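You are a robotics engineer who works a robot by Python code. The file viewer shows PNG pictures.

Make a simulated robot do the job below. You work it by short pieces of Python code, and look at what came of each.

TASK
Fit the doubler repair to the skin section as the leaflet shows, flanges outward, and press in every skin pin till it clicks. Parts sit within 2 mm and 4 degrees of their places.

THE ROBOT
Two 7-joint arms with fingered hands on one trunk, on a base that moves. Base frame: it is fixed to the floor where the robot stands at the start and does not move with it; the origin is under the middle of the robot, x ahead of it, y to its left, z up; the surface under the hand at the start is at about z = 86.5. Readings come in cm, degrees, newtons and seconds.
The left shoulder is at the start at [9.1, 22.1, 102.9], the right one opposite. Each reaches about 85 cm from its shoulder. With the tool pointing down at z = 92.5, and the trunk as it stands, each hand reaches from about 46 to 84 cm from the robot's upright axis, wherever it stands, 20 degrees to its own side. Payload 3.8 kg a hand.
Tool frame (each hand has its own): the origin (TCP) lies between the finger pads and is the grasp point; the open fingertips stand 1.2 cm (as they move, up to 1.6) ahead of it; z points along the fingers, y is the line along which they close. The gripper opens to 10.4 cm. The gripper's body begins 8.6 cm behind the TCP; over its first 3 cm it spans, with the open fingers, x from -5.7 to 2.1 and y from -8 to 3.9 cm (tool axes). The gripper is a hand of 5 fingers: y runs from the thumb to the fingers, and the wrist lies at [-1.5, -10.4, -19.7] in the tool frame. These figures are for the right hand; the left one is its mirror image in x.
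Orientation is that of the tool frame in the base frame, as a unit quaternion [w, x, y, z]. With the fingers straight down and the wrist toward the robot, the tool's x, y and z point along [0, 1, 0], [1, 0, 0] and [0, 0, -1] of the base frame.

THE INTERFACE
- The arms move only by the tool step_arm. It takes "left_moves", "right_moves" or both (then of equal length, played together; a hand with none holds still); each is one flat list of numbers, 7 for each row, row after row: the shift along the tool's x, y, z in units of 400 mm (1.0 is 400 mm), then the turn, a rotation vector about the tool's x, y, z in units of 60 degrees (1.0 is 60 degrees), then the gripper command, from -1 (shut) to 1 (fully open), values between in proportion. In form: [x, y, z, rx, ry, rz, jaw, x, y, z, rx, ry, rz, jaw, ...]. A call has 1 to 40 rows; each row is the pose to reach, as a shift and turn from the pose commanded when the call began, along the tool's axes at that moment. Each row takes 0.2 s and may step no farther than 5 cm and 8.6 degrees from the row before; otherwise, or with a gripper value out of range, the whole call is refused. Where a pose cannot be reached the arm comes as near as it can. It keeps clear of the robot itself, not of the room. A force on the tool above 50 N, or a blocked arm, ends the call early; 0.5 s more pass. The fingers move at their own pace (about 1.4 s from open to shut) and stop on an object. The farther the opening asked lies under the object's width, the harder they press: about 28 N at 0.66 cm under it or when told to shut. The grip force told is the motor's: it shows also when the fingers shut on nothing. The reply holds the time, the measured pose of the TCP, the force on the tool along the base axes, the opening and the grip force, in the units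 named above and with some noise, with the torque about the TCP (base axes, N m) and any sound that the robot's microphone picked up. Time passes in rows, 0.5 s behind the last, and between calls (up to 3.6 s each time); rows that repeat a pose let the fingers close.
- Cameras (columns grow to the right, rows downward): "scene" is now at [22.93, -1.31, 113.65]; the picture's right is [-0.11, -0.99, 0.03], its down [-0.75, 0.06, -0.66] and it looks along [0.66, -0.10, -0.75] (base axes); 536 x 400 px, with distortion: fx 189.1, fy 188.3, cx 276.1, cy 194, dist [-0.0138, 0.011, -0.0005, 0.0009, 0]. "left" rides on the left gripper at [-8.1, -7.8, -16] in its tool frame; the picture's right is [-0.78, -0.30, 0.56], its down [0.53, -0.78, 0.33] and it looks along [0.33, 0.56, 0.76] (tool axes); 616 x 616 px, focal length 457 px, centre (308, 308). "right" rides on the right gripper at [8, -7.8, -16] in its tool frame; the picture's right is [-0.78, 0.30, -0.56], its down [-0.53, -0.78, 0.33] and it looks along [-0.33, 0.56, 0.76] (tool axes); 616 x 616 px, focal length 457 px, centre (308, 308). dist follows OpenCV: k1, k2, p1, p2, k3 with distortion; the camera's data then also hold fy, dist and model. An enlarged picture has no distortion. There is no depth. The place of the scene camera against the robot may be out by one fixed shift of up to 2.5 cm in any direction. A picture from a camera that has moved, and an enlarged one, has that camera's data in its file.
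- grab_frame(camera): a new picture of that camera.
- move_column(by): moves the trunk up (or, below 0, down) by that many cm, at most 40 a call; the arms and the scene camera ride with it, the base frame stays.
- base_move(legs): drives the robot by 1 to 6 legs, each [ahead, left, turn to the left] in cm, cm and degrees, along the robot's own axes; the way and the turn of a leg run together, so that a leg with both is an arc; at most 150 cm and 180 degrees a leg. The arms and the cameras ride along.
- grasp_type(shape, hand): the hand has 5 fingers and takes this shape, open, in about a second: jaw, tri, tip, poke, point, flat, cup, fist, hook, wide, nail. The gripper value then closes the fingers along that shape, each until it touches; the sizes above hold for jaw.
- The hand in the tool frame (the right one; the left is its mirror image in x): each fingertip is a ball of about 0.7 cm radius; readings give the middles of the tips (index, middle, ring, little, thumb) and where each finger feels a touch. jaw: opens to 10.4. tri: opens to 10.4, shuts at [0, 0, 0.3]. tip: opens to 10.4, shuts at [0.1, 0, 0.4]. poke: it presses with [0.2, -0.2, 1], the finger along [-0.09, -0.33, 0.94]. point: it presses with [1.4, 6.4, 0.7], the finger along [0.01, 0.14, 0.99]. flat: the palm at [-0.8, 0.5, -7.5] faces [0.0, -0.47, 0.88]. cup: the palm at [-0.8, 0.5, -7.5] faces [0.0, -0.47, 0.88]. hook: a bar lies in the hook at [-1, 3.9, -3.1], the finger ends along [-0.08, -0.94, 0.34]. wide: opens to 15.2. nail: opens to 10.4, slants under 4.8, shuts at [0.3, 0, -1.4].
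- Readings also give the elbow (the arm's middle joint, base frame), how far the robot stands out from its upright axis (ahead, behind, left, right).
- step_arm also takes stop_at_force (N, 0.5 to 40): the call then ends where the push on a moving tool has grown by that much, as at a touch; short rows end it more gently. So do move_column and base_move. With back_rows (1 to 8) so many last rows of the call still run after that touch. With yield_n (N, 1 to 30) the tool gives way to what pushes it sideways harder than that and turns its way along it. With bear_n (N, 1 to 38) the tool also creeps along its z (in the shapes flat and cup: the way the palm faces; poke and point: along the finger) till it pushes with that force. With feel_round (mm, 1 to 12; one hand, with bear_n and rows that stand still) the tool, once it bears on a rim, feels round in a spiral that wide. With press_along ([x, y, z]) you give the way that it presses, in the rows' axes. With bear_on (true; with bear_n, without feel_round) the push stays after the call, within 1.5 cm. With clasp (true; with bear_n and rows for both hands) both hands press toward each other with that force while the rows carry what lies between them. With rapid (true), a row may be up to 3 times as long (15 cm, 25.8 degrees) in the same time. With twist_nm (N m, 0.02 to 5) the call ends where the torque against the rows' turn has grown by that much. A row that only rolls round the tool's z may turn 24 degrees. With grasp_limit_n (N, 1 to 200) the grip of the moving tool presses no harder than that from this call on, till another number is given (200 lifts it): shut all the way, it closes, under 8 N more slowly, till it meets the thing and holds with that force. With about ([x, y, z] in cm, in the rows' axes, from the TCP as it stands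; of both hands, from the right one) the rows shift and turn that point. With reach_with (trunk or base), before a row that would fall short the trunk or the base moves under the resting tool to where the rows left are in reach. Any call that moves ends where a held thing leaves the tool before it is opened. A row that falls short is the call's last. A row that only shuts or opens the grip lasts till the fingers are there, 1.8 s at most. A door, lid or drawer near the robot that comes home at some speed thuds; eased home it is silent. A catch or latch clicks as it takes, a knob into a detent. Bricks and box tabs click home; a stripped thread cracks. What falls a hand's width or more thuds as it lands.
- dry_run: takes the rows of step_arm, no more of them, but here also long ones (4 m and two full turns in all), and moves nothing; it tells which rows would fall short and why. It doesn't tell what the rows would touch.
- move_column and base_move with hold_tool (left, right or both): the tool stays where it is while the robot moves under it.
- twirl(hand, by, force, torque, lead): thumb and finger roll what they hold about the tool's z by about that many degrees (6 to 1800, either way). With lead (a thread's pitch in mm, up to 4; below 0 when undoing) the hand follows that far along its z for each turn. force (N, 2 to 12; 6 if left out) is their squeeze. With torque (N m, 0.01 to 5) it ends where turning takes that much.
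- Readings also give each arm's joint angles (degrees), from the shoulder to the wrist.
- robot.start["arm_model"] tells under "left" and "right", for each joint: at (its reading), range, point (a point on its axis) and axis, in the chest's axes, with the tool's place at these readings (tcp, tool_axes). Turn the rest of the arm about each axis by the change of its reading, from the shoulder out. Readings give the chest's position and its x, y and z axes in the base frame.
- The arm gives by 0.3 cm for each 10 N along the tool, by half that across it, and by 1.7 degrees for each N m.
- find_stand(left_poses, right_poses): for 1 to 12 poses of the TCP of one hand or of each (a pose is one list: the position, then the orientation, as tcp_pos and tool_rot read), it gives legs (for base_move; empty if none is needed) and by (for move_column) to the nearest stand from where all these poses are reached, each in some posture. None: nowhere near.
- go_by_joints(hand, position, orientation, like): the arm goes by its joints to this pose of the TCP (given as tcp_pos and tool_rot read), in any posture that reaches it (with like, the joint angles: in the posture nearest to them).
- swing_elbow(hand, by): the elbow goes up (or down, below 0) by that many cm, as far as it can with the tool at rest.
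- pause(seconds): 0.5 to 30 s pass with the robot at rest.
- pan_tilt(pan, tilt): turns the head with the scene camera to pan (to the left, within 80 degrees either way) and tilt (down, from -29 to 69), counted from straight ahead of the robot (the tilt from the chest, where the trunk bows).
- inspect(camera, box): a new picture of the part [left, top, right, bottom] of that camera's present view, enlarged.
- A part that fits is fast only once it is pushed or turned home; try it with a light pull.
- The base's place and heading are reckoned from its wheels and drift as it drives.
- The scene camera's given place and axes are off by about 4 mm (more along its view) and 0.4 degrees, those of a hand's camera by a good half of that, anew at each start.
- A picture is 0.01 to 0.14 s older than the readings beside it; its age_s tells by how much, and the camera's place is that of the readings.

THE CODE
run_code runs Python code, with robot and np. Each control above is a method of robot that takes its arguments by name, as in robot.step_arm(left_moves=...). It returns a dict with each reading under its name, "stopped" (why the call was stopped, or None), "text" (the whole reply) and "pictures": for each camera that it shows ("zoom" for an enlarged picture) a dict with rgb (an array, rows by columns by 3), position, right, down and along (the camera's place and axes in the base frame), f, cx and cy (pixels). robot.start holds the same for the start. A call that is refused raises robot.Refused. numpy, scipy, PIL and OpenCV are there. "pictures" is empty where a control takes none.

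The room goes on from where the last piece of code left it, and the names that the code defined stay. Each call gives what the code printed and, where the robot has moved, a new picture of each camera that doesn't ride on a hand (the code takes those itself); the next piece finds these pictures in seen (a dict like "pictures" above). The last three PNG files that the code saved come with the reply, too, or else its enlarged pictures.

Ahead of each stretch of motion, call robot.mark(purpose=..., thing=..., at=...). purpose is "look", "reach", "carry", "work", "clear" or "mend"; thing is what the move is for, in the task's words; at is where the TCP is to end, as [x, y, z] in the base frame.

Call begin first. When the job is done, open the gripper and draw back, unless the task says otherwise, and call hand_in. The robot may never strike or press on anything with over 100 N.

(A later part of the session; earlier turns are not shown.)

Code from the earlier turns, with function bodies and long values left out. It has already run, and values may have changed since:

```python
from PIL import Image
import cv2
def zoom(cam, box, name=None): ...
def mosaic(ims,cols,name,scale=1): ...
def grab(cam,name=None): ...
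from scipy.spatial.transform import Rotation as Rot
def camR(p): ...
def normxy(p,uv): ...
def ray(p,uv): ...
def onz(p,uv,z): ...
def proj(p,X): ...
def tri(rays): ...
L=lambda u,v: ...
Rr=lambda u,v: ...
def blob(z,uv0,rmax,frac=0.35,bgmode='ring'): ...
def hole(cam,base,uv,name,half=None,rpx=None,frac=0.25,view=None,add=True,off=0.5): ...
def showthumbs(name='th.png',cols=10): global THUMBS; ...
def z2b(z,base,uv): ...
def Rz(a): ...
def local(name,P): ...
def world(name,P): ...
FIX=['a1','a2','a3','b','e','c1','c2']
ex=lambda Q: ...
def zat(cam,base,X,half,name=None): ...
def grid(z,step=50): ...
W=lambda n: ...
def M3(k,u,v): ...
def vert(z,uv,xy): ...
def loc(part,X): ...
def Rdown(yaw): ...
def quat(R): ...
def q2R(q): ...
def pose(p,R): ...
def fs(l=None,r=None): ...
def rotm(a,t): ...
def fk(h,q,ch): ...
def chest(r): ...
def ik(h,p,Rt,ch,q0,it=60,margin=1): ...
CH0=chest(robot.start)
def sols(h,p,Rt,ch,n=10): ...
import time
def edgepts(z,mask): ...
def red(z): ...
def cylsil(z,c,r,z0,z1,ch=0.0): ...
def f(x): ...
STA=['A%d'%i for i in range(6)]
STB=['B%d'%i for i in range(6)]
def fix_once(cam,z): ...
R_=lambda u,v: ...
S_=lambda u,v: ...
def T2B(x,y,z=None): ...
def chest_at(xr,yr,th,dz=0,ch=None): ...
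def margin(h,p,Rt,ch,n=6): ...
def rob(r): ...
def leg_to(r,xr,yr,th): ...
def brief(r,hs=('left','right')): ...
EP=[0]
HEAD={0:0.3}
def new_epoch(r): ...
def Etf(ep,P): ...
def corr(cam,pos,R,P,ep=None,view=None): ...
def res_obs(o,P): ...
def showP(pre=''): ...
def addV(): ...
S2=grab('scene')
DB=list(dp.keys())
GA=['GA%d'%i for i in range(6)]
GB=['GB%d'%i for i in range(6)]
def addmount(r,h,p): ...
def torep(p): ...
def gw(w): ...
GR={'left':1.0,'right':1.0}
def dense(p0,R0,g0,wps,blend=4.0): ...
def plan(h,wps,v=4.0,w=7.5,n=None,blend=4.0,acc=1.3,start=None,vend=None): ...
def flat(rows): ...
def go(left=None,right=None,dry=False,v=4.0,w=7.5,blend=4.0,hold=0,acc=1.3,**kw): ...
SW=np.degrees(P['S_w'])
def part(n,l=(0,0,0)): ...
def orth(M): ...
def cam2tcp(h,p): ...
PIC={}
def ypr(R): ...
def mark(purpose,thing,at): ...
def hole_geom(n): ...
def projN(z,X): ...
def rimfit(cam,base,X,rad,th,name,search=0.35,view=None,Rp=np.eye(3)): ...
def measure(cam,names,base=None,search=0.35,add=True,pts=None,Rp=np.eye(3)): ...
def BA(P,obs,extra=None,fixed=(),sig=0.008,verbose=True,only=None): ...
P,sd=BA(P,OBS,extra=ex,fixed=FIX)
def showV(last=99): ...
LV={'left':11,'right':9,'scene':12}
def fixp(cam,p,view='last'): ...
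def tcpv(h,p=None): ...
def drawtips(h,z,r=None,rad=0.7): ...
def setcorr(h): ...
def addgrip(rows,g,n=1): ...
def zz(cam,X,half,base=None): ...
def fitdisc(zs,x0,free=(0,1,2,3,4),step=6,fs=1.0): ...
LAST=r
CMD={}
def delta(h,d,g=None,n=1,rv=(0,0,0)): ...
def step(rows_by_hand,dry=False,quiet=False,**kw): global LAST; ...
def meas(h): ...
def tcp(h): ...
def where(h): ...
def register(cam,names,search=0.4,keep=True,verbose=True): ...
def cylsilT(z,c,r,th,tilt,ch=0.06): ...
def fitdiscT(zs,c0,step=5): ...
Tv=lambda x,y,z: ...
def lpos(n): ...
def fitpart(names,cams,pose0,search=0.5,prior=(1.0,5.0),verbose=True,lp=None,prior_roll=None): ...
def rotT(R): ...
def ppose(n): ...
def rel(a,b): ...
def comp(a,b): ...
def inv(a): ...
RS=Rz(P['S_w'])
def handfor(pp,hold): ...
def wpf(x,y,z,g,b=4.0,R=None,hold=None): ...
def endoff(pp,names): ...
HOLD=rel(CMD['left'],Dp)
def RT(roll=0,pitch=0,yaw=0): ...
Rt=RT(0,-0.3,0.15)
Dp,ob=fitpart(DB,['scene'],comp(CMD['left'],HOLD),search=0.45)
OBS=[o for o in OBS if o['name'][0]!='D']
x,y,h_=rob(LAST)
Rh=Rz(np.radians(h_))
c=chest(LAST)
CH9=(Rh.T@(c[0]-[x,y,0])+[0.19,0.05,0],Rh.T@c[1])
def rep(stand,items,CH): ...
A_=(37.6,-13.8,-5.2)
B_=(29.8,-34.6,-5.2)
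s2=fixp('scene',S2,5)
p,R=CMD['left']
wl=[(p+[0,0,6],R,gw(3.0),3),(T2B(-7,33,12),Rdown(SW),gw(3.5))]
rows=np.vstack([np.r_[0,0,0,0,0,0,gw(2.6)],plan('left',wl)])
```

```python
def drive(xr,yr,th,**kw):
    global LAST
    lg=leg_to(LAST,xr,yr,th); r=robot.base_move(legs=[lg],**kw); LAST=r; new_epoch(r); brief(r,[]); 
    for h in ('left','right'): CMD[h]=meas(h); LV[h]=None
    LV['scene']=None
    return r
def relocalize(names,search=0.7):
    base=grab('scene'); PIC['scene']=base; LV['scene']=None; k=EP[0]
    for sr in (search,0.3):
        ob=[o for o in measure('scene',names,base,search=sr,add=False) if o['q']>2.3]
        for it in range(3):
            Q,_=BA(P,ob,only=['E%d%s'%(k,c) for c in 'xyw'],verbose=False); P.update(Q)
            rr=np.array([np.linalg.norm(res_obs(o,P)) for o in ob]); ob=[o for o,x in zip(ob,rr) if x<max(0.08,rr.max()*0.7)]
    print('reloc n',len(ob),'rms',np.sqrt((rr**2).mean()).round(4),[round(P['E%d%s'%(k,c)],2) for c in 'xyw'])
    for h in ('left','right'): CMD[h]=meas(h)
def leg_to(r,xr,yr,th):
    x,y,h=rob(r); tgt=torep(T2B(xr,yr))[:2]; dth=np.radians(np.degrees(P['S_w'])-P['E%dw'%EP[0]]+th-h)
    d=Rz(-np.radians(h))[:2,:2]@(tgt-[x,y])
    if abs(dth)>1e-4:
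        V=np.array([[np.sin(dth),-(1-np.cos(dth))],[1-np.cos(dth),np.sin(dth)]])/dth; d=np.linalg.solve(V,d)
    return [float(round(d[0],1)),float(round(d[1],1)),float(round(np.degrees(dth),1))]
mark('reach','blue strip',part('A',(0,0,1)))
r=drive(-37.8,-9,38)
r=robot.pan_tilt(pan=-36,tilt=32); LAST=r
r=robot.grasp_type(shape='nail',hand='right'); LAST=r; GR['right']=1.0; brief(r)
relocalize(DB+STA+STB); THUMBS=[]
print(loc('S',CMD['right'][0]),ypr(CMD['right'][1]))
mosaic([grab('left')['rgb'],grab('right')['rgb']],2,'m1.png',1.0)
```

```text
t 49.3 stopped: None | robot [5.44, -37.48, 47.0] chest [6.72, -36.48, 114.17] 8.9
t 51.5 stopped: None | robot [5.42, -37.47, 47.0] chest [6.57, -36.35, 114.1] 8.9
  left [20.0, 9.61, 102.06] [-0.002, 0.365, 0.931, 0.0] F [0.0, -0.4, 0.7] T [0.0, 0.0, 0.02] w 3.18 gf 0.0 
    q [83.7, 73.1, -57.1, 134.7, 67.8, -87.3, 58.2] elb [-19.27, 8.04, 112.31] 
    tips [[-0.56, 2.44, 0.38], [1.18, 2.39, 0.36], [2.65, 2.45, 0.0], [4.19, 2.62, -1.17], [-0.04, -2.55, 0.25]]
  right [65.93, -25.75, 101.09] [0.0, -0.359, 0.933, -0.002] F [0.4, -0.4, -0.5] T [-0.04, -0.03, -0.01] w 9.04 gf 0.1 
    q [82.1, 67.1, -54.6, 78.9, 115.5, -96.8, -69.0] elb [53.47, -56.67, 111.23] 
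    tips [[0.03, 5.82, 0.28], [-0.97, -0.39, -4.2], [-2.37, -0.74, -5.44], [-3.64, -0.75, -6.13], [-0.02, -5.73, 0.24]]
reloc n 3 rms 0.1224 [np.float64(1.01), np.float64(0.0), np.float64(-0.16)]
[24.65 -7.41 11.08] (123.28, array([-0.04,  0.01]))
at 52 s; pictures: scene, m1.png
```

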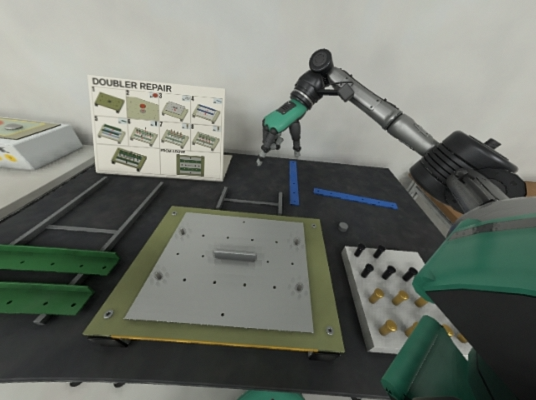

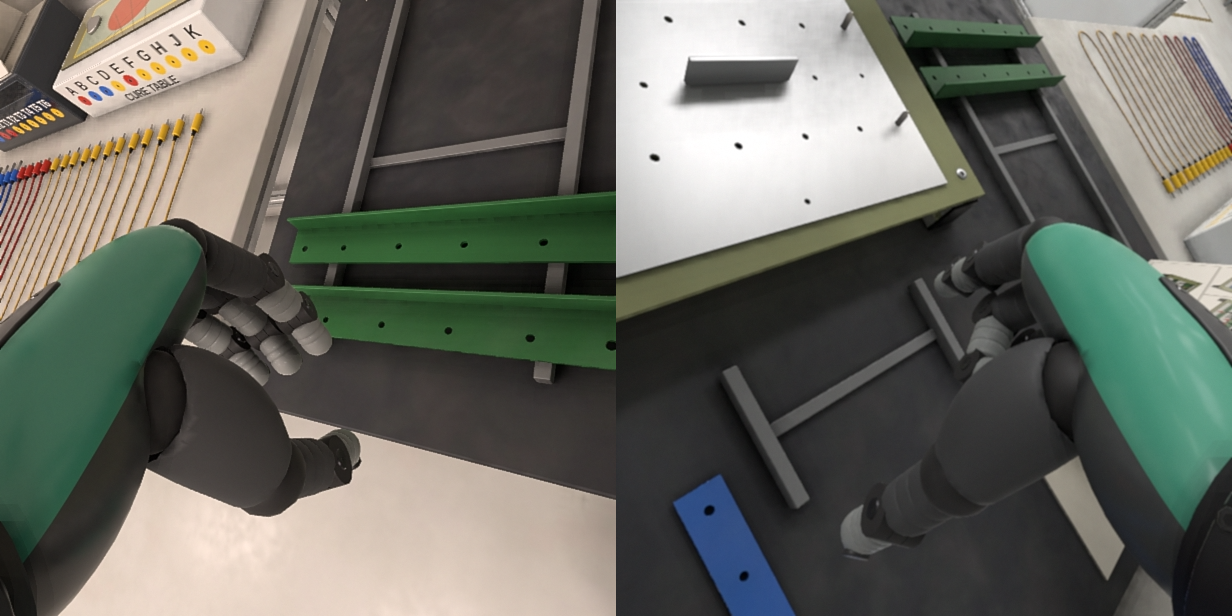

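```python
k=EP[0]
for c in 'xyw': P['E%d%s'%(k,c)]=P['E1'+c]
z=zat('scene',PIC['scene'],T2B(3,0,0),110); im=z['rgb'].copy()
for n in DB+STA:
    u,v=proj(z,W(n)); cv2.circle(im,(int(u),int(v)),2,(255,0,0),-1)
pr=grab('right'); im2=pr['rgb'].copy(); q=fixp('right',pr)
for n in DB+STA+GA+GB:
    u,v=proj(q,W(n)); cv2.circle(im2,(int(u),int(v)),2,(255,0,0),-1)
mosaic([im,im2],2,'m1.png',1.5); showP('sc')
```

```text
scene0 0.84±0.16; scene1 -1.16±0.20; scene2 -1.60±0.31; scene3 0.07±0.02; scene4 -0.01±0.05; scene5 0.16±0.06; sch0 -0.03±0.13; sch1 0.01±0.21; sch2 -0.18±0.17
at 52 s; pictures: m1.png
```

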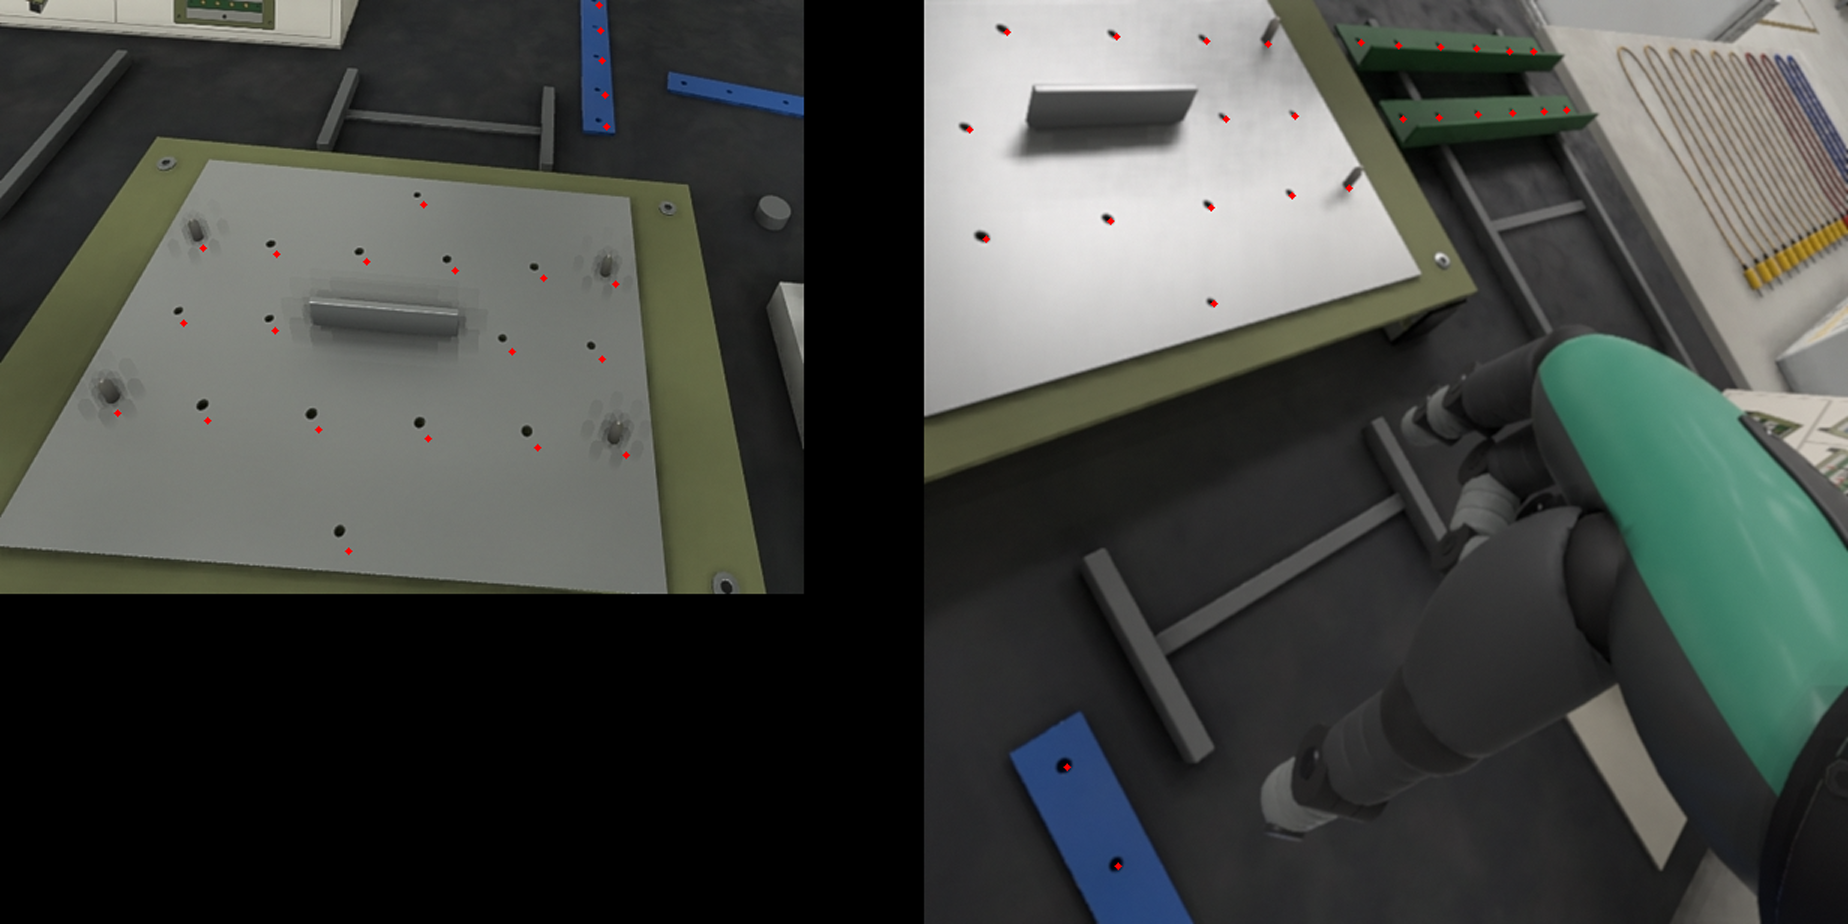

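```python
def new_epoch(r):
    EP[0]+=1; k=EP[0]; HEAD[k]=0
    for c in 'xyw': P['E%d%s'%(k,c)]=P.get('E%d%s'%(k-1,c),0.)
for k in HEAD: HEAD[k]=0
P['scene0'],P['scene1']=(Rz(np.radians(8.5))@[P['scene0'],P['scene1'],0])[:2]
DBH=[n for n in DB if n not in('Df0','Df5','Dn0','Dn5')]
relocalize(DBH+STA+STB)
register('scene',DBH+STA+STB+GA+GB); register('right',DBH+STA); register('left',GA+GB); THUMBS=[]
def fullBA():
    global P,sd
    P,sd=BA(P,OBS,extra=ex,fixed=FIX+['tz']); print('; '.join(f"{k} {P[k]:.2f}±{sd[k]:.2f}" for k in P if k.startswith(('left','right','sc','E%d'%EP[0],'S_'))))
t0=time.time(); old=T2B(0,0,0); fullBA(); print(time.time()-t0, T2B(0,0,0)-old); SW=np.degrees(P['S_w']); RS=Rz(P['S_w'])
showV(4)
for h in ('left','right'): CMD[h]=tcpv(h); where(h)
def nopic(): Image.fromarray(np.zeros((8,8,3),np.uint8)).save('none.png')
nopic()
```

```text
reloc n 26 rms 0.0034 [np.float64(-0.21), np.float64(0.1), np.float64(-0.19)]
scene view 32 n 33 rms 0.0019 V [-0.   -0.01 -0.01  0.01 -0.01  0.01]
right view 33 n 13 rms 0.0018 V [ 0.32 -0.01  0.02 -0.08  0.02  0.  ]
left view 34 n 9 rms 0.0017 V [-0.01 -0.07 -0.01 -0.03  0.02  0.04]
rms 0.003 []
S_x 41.35±0.07; S_y -22.28±0.07; S_z 89.95±0.16; S_w 0.15±0.00; scene0 0.84±0.08; scene1 -1.10±0.13; scene2 -1.44±0.30; scene3 0.08±0.01; scene4 0.04±0.05; scene5 0.22±0.04; left0 0.18±0.12; left1 0.02±0.10; left2 0.16±0.13; left3 0.15±0.08; left4 0.06±0.07; left5 0.18±0.08; right0 0.08±0.10; right1 0.16±0.08; right2 -0.41±0.13; right3 -0.19±0.05; right4 0.03±0.05; right5 0.17±0.06; sch0 -0.06±0.12; sch1 0.11±0.20; sch2 -0.09±0.17; E2x -0.13±0.06; E2y 0.22±0.05; E2w -0.19±0.04
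24.209797382354736 [-0.05  0.04  0.03]
27 scene [-0.01 -0.01  0.   -0.   -0.   -0.  ] None
32 scene [ 0.    0.   -0.01  0.01  0.    0.  ] None
33 right [ 0.02  0.03  0.04 -0.05  0.01 -0.  ] [0.07 0.14 0.18]
34 left [-0.06 -0.04 -0.   -0.04  0.    0.03] [ 0.07 -0.16  0.04]
left cmd T [-16.39  35.18  12.07] (38.3, array([-0.15,  0.18])) | meas-cmd [ 0.1  -0.05  0.02] (38.3, array([-0.1 ,  0.18]))
right cmd T [23.6  -7.1  10.99] (123.3, array([-0.  , -0.01])) | meas-cmd [0.01 0.04 0.06] (123.32, array([-0.04,  0.01]))
at 52 s; pictures: none.png
```

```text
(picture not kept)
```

```python
RA=Rdown(np.degrees(P['A_w'])+180)
wr=[(part('A',(0,0,2.5))-RA@[0.15,0,0],RA,gw(3.9))]
go(right=wr,dry=True)
mark('reach','blue strip',part('A',(0,0,-1)))
r=go(right=wr,hold=2)
register('right',STA+STB+DBH); register('scene',DBH+STA+STB); THUMBS=[]
pv,Rv=tcpv('right'); print('tcp in A',loc('A',pv),ypr(Rv))
mosaic([drawtips('right',zat('right',PIC['right'],pv+[0,0,1],150)),drawtips('right',zat('scene',PIC['scene'],pv+[0,0,1],22))],2,'m1.png',1.3)
```

```text
dry: every row is in reach
right 
t 54.5 stopped: None | robot [5.42, -37.47, 47.0] chest [6.57, -36.35, 114.1] 8.9
  right [81.03, -30.22, 87.84] [-0.001, -0.07, 0.998, 0.001] F [0.5, 0.2, 0.4] T [-0.03, 0.01, 0.03] w 3.79 gf 0.0 
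    q [73.8, 60.4, -54.9, 46.1, 107.7, -78.4, -72.7] elb [54.02, -53.68, 108.05] 
    tips [[0.17, 2.54, -1.43], [-0.91, -0.46, -4.7], [-2.58, -0.72, -5.6], [-3.64, -0.75, -6.13], [0.07, -2.6, -1.54]]
  > left_mean force: [0.2, 0.02, 0.22]
  > right_mean force: [0.49, 0.18, -0.2]
  > right joints allow a turn about the tool's z of: [190.0, -10.0]
right view 35 n 5 rms 0.0016 V [ 0.13 -0.06  0.02 -0.02  0.03 -0.06]
scene view 36 n 25 rms 0.0018 V [ 0.01  0.01 -0.02  0.01  0.    0.  ]
tcp in A [0.05 0.16 2.4 ] (89.27, array([-0.15,  0.26]))
at 54 s; pictures: scene, m1.png
```

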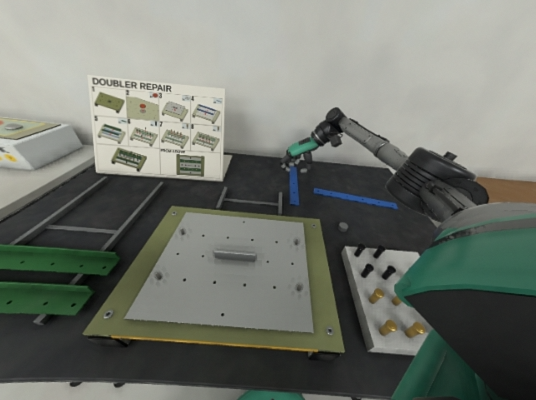

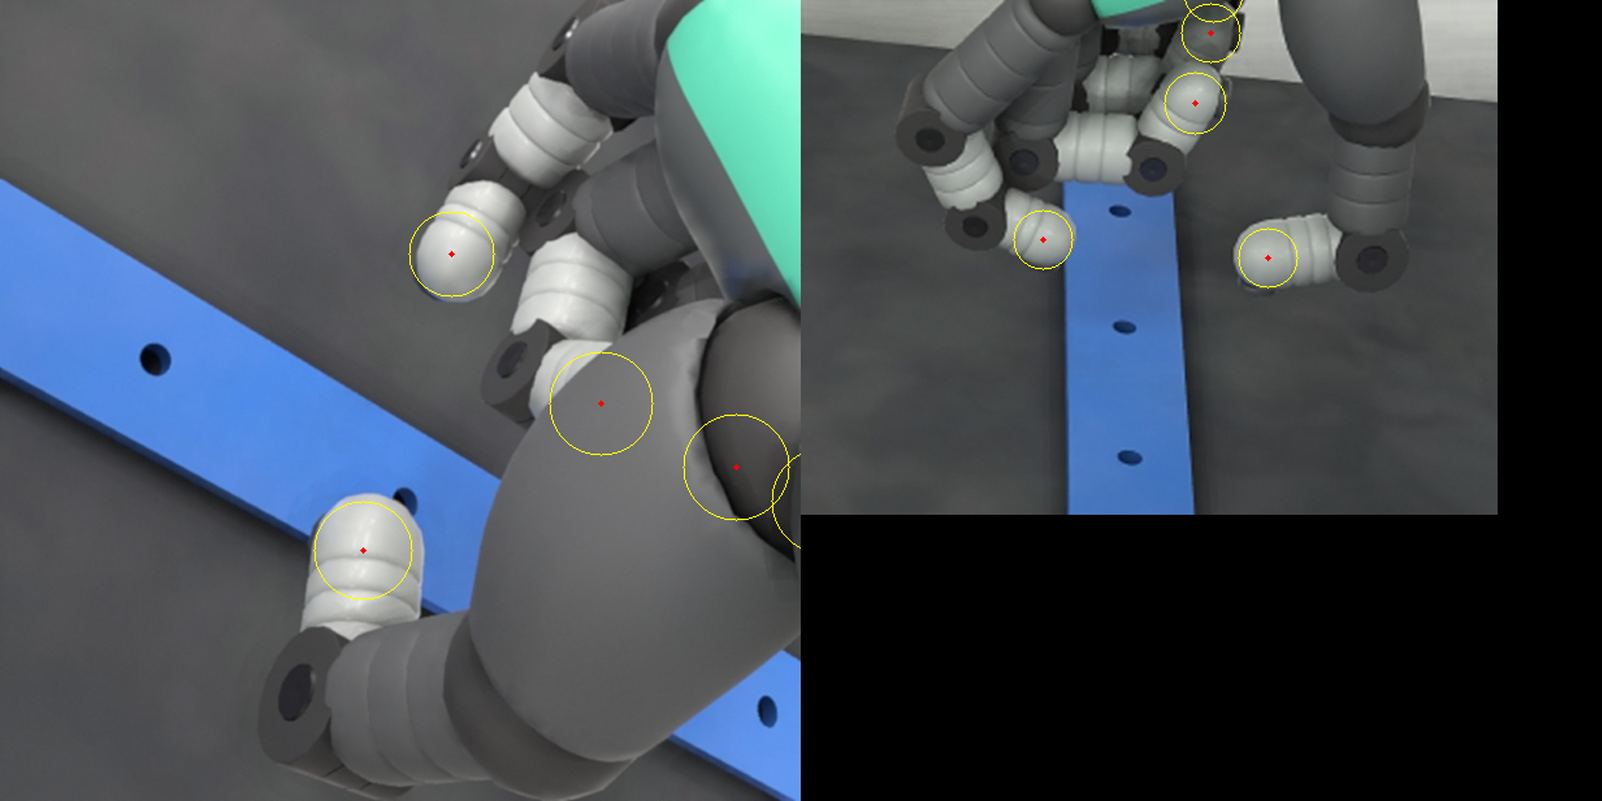

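```python
CMD['right']=(pv,Rv)
def still(h,n,g=None): return np.array([np.r_[0,0,0,0,0,0,GR[h] if g is None else g]]*n)
r=go(right=[(part('A',(0,0,-0.55))-RA@[0.2,0,0],RA,gw(3.9))],v=1.5,quiet=True); print(r['stopped'],r['right_contact_force'])
r=step({'right':still('right',5)},bear_n=3)
register('right',STA); THUMBS=[]; pv,Rv=tcpv('right'); print('tcp in A',loc('A',pv),ypr(Rv))
mosaic([zat('right',PIC['right'],pv+[0,0,1],110)['rgb'],zz('scene',pv+[0,0,1],16)['rgb']],2,'m1.png',1.3)
```

```text
None [2.1, 0.2, -0.1]
  (pose re-read; off by [ 0.13  0.18 -0.49] )
t 57.1 stopped: None | robot [5.42, -37.47, 47.0] chest [6.55, -36.35, 114.1] 8.9
  right [81.1, -30.01, 84.32] [0.003, -0.069, 0.998, -0.002] F [1.0, -0.7, 0.9] T [0.02, 0.02, 0.0] w 3.88 gf 0.1 
    q [70.5, 58.6, -54.4, 43.9, 107.7, -75.4, -75.6] elb [53.64, -53.19, 106.63] 
    tips [[0.15, 2.77, -1.42], [-0.91, -0.46, -4.7], [-2.58, -0.72, -5.6], [-3.64, -0.75, -6.13], [0.1, -2.64, -1.54]]
  > left_mean force: [-0.04, -0.09, -0.07]
  > right_mean force: [0.06, -0.09, 0.32]
  > right_touch: [[0.5, 2.33, -0.62], -, -, -, -]
  > right joints allow a turn about the tool's z of: [190.0, -10.0]
right view 37 n 2 rms 0.0024 V [-0.06 -0.04 -0.02  0.02 -0.02 -0.05]
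tcp in A [-0.08  0.23 -1.08] (89.22, array([ 0.26, -0.3 ]))
at 57 s; pictures: scene, m1.png
```

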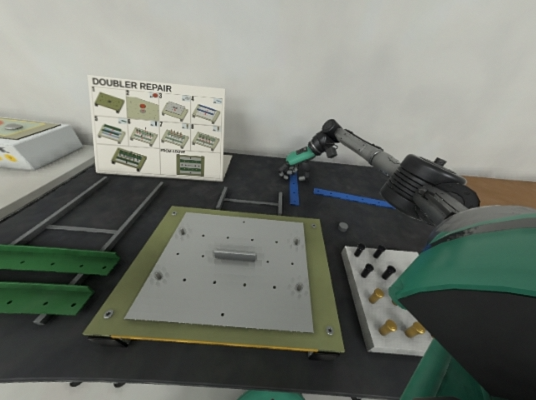

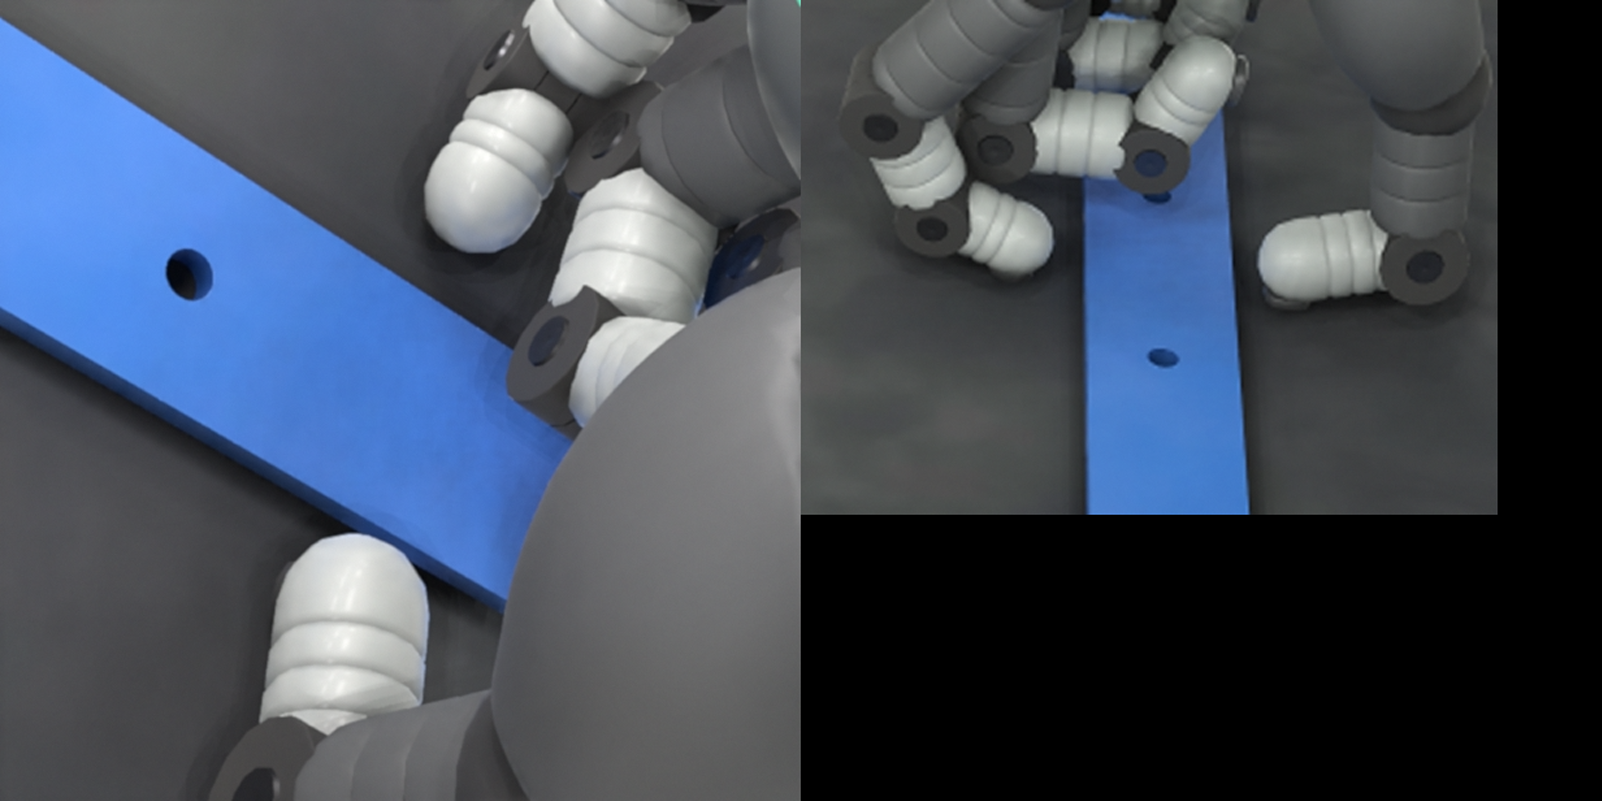

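```python
r=step({'right':still('right',3)},bear_n=3,quiet=True); print(r.get('right_touch'),r['right_contact_force'],r['right_tcp_pos'])
r=step({'right':still('right',4,-1)},bear_n=3,grasp_limit_n=5)
pv=CMD['right'][0]
mosaic([zz('right',pv+[0,0,1],110)['rgb'],zz('scene',pv+[0,0,1],16)['rgb']],2,'m1.png',1.3)
```

```text
[[0.52, 2.28, -0.68], None, None, None, None] [0.1, -0.2, 1.9] [81.01, -29.91, 84.37]
  (pose re-read; off by [-0.02 -0.15  0.03] )
t 60.2 stopped: None | robot [5.42, -37.47, 47.0] chest [6.52, -36.37, 114.1] 8.8
  right [80.97, -30.16, 84.41] [0.003, -0.07, 0.998, -0.002] F [-0.4, 0.0, 3.0] T [0.03, 0.04, 0.02] w 2.36 gf 5.3 
    q [70.3, 58.7, -54.4, 44.1, 107.7, -75.4, -75.5] elb [53.64, -53.19, 106.63] 
    tips [[0.16, 1.79, -1.41], [-0.96, -0.28, -5.76], [-2.47, -0.6, -6.42], [-3.65, -0.76, -6.88], [0.15, -2.07, -1.47]]
  > left_mean force: [-0.04, -0.02, 0.11]
  > right_mean force: [0.1, -0.47, 3.58]
  > right_touch: [[0.07, 1.44, -0.87], -, -, -, [-0.01, -1.47, -0.88]]
  > right joints allow a turn about the tool's z of: [180.0, -10.0]
at 60 s; pictures: scene, m1.png
```

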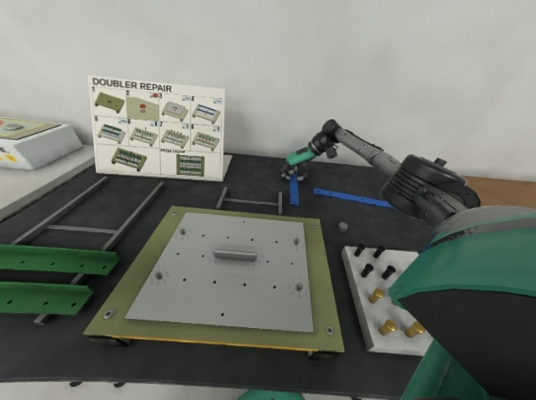

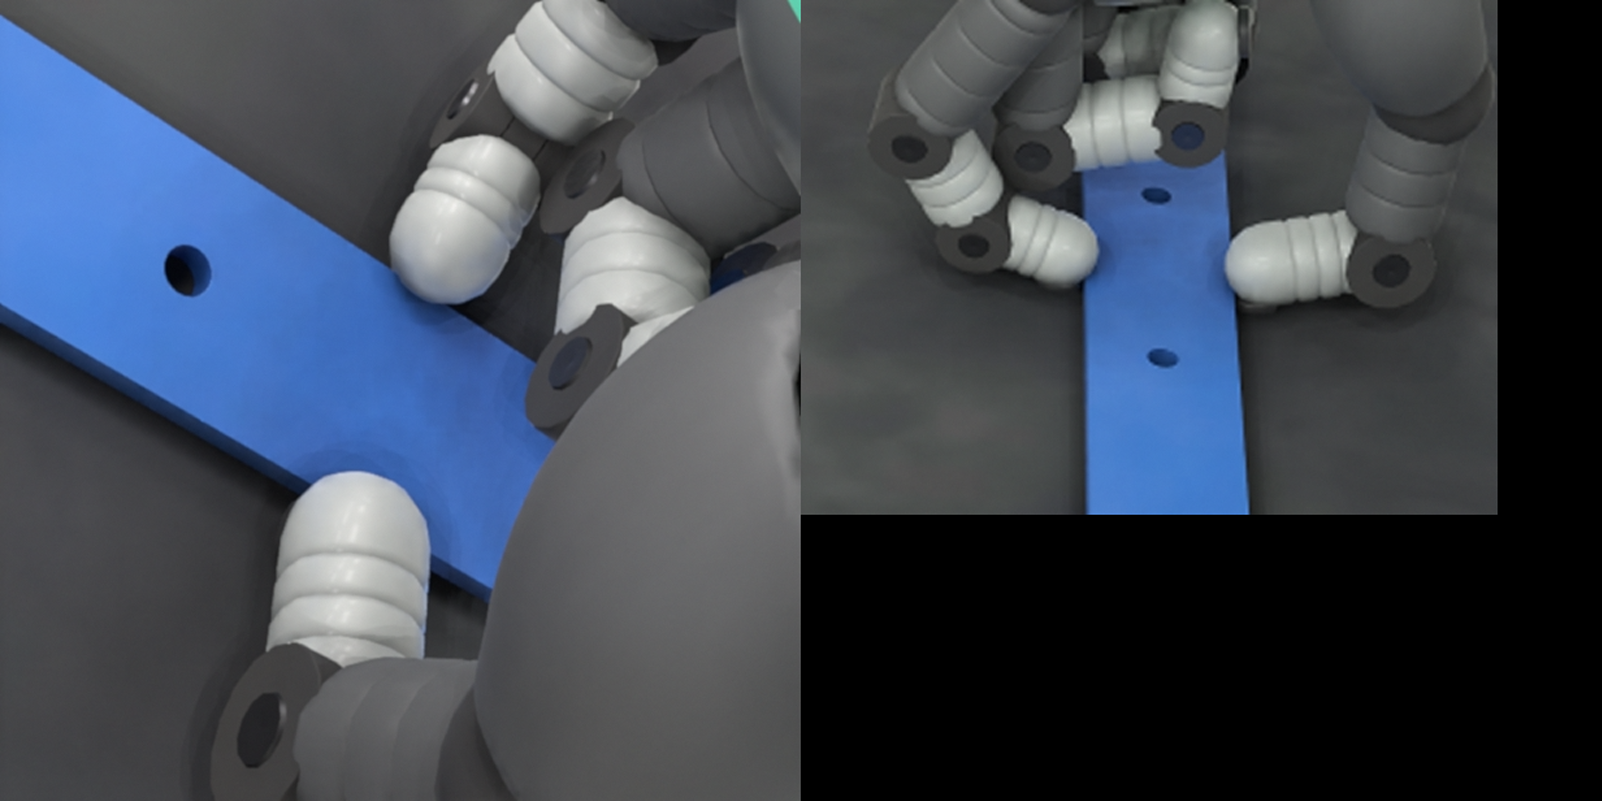

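```python
HOLD=rel(CMD['right'],ppose('A'))
mark('carry','blue strip',T2B(5,0,0))
r=step({'right':addgrip(delta('right',[0,0,2.4],n=3),-1,2)})
register('scene',DBH+STB); PIC['right']=grab('right'); LV['right']=None; THUMBS=[]
Ap,ob=fitpart(STA,['scene'],comp(CMD['right'],HOLD),search=0.9,prior=(0.3,5),prior_roll=0.01)
showthumbs()
pv=CMD['right'][0]
mosaic([zz('right',pv+[0,0,1],110)['rgb'],zz('scene',pv+[0,0,1],16)['rgb'],PIC['right']['rgb'],zz('scene',pv+[0,0,1],45)['rgb']],2,'m1.png',1.2)
```

```text
t 61.4 stopped: None | robot [5.42, -37.46, 47.0] chest [6.58, -36.35, 114.1] 8.9
  right [81.06, -30.15, 86.54] [0.002, -0.07, 0.998, -0.003] F [0.6, -0.2, -1.2] T [0.01, -0.01, 0.04] w 2.25 gf 4.9 
    q [72.0, 59.9, -53.8, 46.1, 106.7, -77.3, -73.3] elb [53.61, -53.77, 107.48] 
    tips [[0.23, 1.74, -1.38], [-0.96, -0.28, -5.76], [-2.48, -0.5, -6.38], [-3.7, -0.58, -6.87], [0.15, -2.07, -1.47]]
  > left_mean force: [0.12, 0.53, -0.07]
  > right_mean force: [-0.04, 0.0, -0.62]
  > right_touch: [[-0.18, 1.29, -0.79], -, -, -, [-0.24, -1.48, -0.71]]
  > right joints allow a turn about the tool's z of: [190.0, -10.0]
scene view 38 n 20 rms 0.002 V [-0.    0.   -0.01  0.01  0.   -0.  ]
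part n {'scene': ['A2', 'A3']} rms 0.0001 sd [0.27 0.01 0.17 0.25 0.01 0.1 ] 
   at T [ 37.43 -13.76  -2.41] rot(T) [  8.42   0.02 -90.84]
at 61 s; pictures: scene, th.png, m1.png
```

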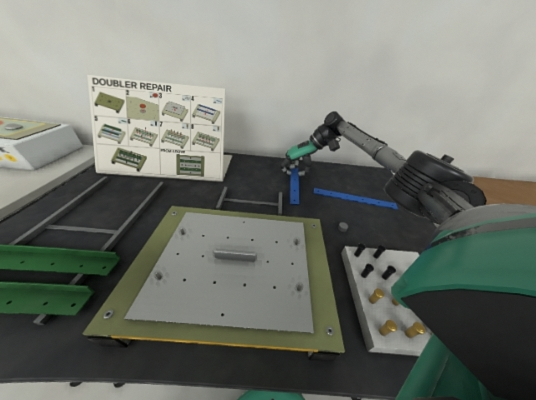

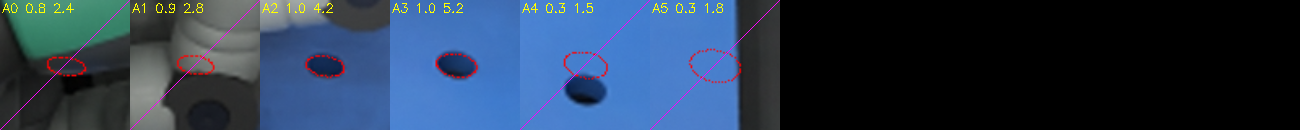

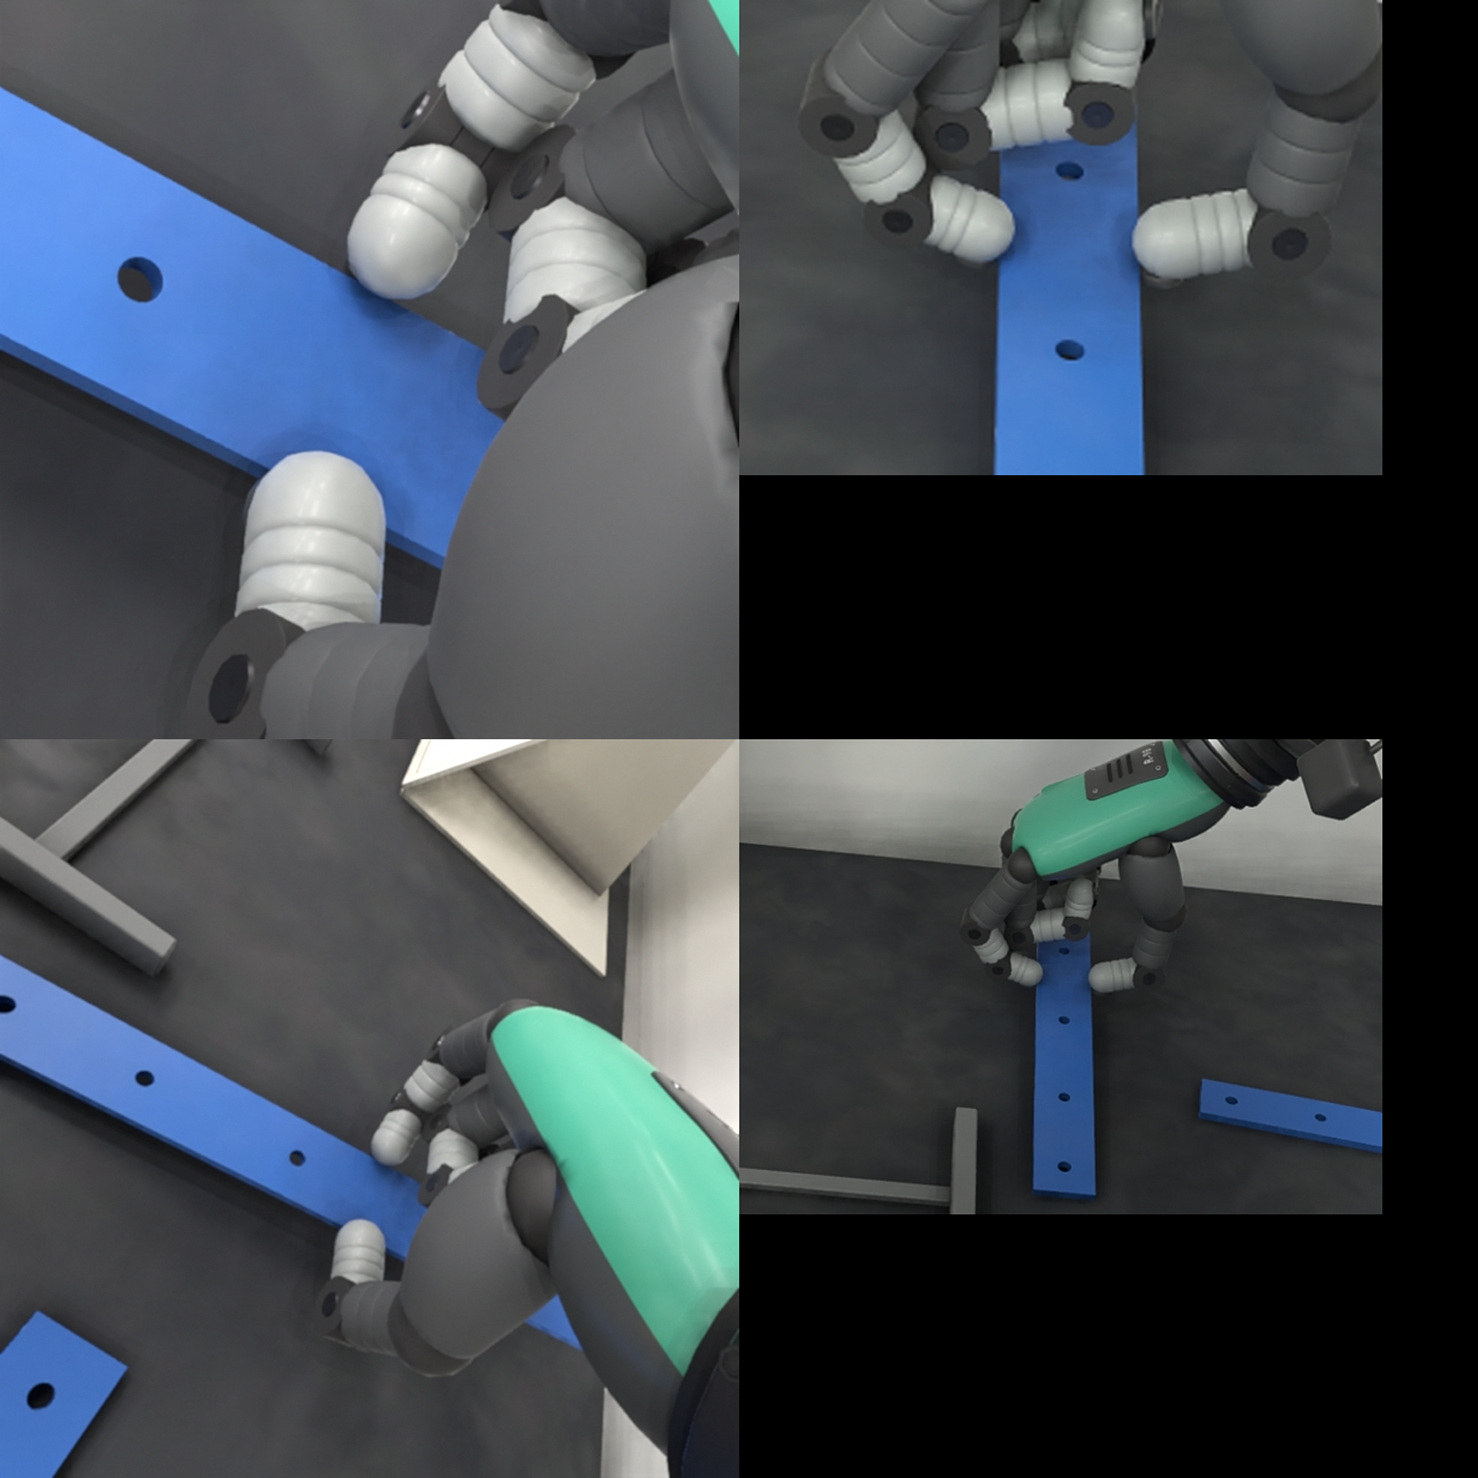

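```python
Ap,ob=fitpart(STA,['scene'],Ap,search=0.6,prior=(0.3,5),prior_roll=0.01)
register('right',STB,search=0.5)
THUMBS=[]
Ap,ob=fitpart(STA,['scene','right'],Ap,search=0.5,prior=(0.3,5),prior_roll=0.01); showthumbs(cols=12)
for y in (14,-14): print('end bottom z',(Ap[0]+Ap[1]@[0,y,-0.35])[2],'table',P['A_z']-0.35)
pv,Rv=tcpv('right'); print('strip in tool',rel((pv,Rv),Ap)[0])
X=Ap[0]+Ap[1]@[0,-14,0]
mosaic([zz('scene',X,12)['rgb'],zz('right',pv+Rv@[0,1.5,-0.8],40)['rgb'],zz('right',pv+Rv@[0,-1.5,-0.8],40)['rgb'],zz('scene',pv+[0,0,1],8)['rgb']],2,'m1.png',1.2)
```

```text
part n {'scene': ['A2', 'A3', 'A4', 'A5']} rms 0.0026 sd [0.22 0.01 0.14 0.23 0.01 0.05] 
   at T [ 37.5  -13.77  -2.44] rot(T) [  8.33   0.02 -90.82]
right view 39 n 1 rms 0.0003 V [ 0.05  0.06  0.01  0.01  0.02 -0.01]
part n {'scene': ['A2', 'A3', 'A4', 'A5'], 'right': ['A3', 'A4']} rms 0.0072 sd [0.01 0.   0.01 0.04 0.01 0.03] 
   at T [ 37.63 -13.78  -2.52] rot(T) [  8.46   0.01 -90.8 ]
end bottom z 89.1421051664937 table 84.9978313523252
end bottom z 85.02276899105043 table 84.9978313523252
strip in tool [ 0.16 -0.04 -0.86]
at 61 s; pictures: th.png, m1.png
```

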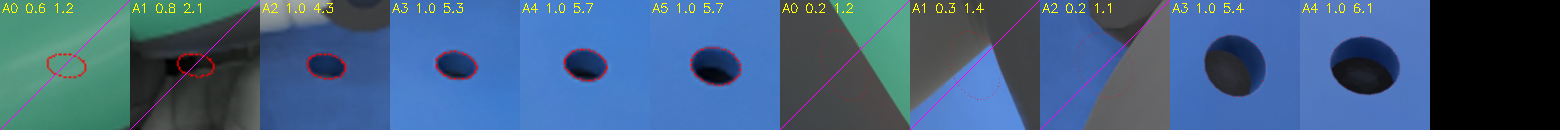

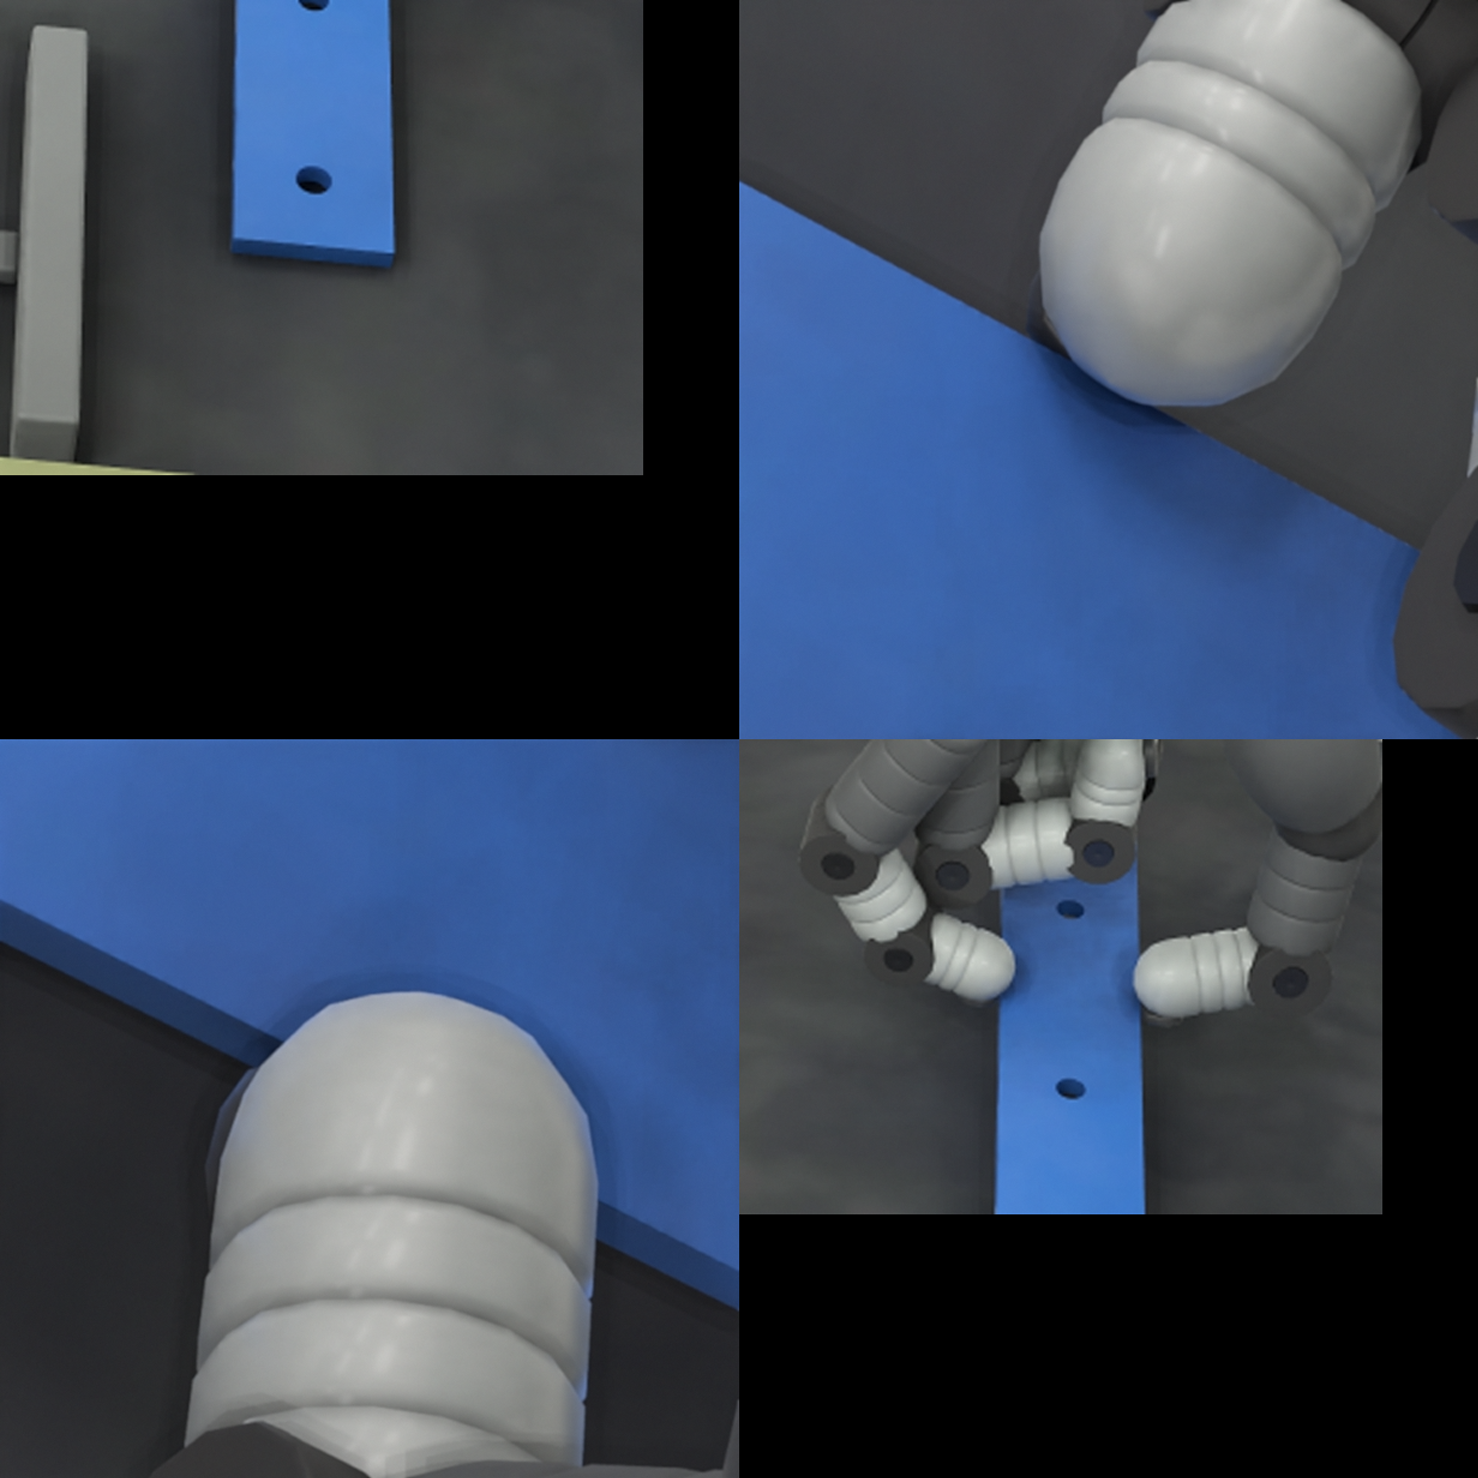

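```python
HOLD=rel(CMD['right'],Ap)
r=step({'right':addgrip(delta('right',[0,0,1.2],n=2),-1,2)})
register('scene',DBH+STB); register('right',STB,search=0.5); THUMBS=[]
g=comp(CMD['right'],HOLD)
Ap,ob=fitpart(STA[2:],['scene'],(g[0],g[1]@Rot.from_euler('x',2.5,degrees=True).as_matrix()),search=0.9,prior=(0.3,5),prior_roll=0.01)
Ap,ob=fitpart(STA[2:],['scene','right'],Ap,search=0.5,prior=(0.3,5),prior_roll=0.01); showthumbs(cols=12)
for y in (14,-14): print('end bottom z',(Ap[0]+Ap[1]@[0,y,-0.35])[2],'table',P['A_z']-0.35)
pv,Rv=tcpv('right'); print('strip in tool',rel((pv,Rv),Ap)[0])
```

```text
t 62.3 stopped: None | robot [5.42, -37.47, 47.0] chest [6.59, -36.35, 114.1] 8.9
  right [81.16, -30.1, 87.73] [0.002, -0.07, 0.998, -0.003] F [0.4, 0.3, -1.6] T [0.01, 0.02, 0.03] w 2.25 gf 5.4 
    q [73.1, 60.2, -53.5, 46.6, 106.1, -78.3, -72.4] elb [53.92, -53.58, 107.97] 
    tips [[0.23, 1.74, -1.38], [-0.96, -0.28, -5.76], [-2.48, -0.5, -6.38], [-3.7, -0.58, -6.87], [0.15, -2.07, -1.47]]
  > left_mean force: [-0.14, 0.35, -0.3]
  > right_mean force: [0.18, -0.32, -0.83]
  > right_touch: [[-0.25, 1.36, -0.81], -, -, -, [-0.18, -1.49, -0.66]]
  > right joints allow a turn about the tool's z of: [190.0, -10.0]
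scene view 40 n 20 rms 0.0017 V [-0.01  0.   -0.    0.01  0.   -0.  ]
right view 41 n 1 rms 0.0003 V [-0.07 -0.   -0.01  0.01 -0.02  0.01]
part n {'scene': ['A2', 'A3', 'A4', 'A5']} rms 0.0024 sd [0.21 0.01 0.13 0.26 0.01 0.05] 
   at T [ 37.63 -13.76  -1.43] rot(T) [ 12.89   0.03 -90.88]
part n {'scene': ['A2', 'A3', 'A4', 'A5'], 'right': ['A3', 'A4', 'A5']} rms 0.0061 sd [0.   0.   0.01 0.04 0.01 0.03] 
   at T [ 37.68 -13.77  -1.46] rot(T) [ 12.96   0.02 -90.86]
end bottom z 91.28439983263159 table 84.9978313523252
end bottom z 85.0061885752118 table 84.9978313523252
strip in tool [ 0.16 -0.05 -0.88]
at 62 s; pictures: scene, th.png
```

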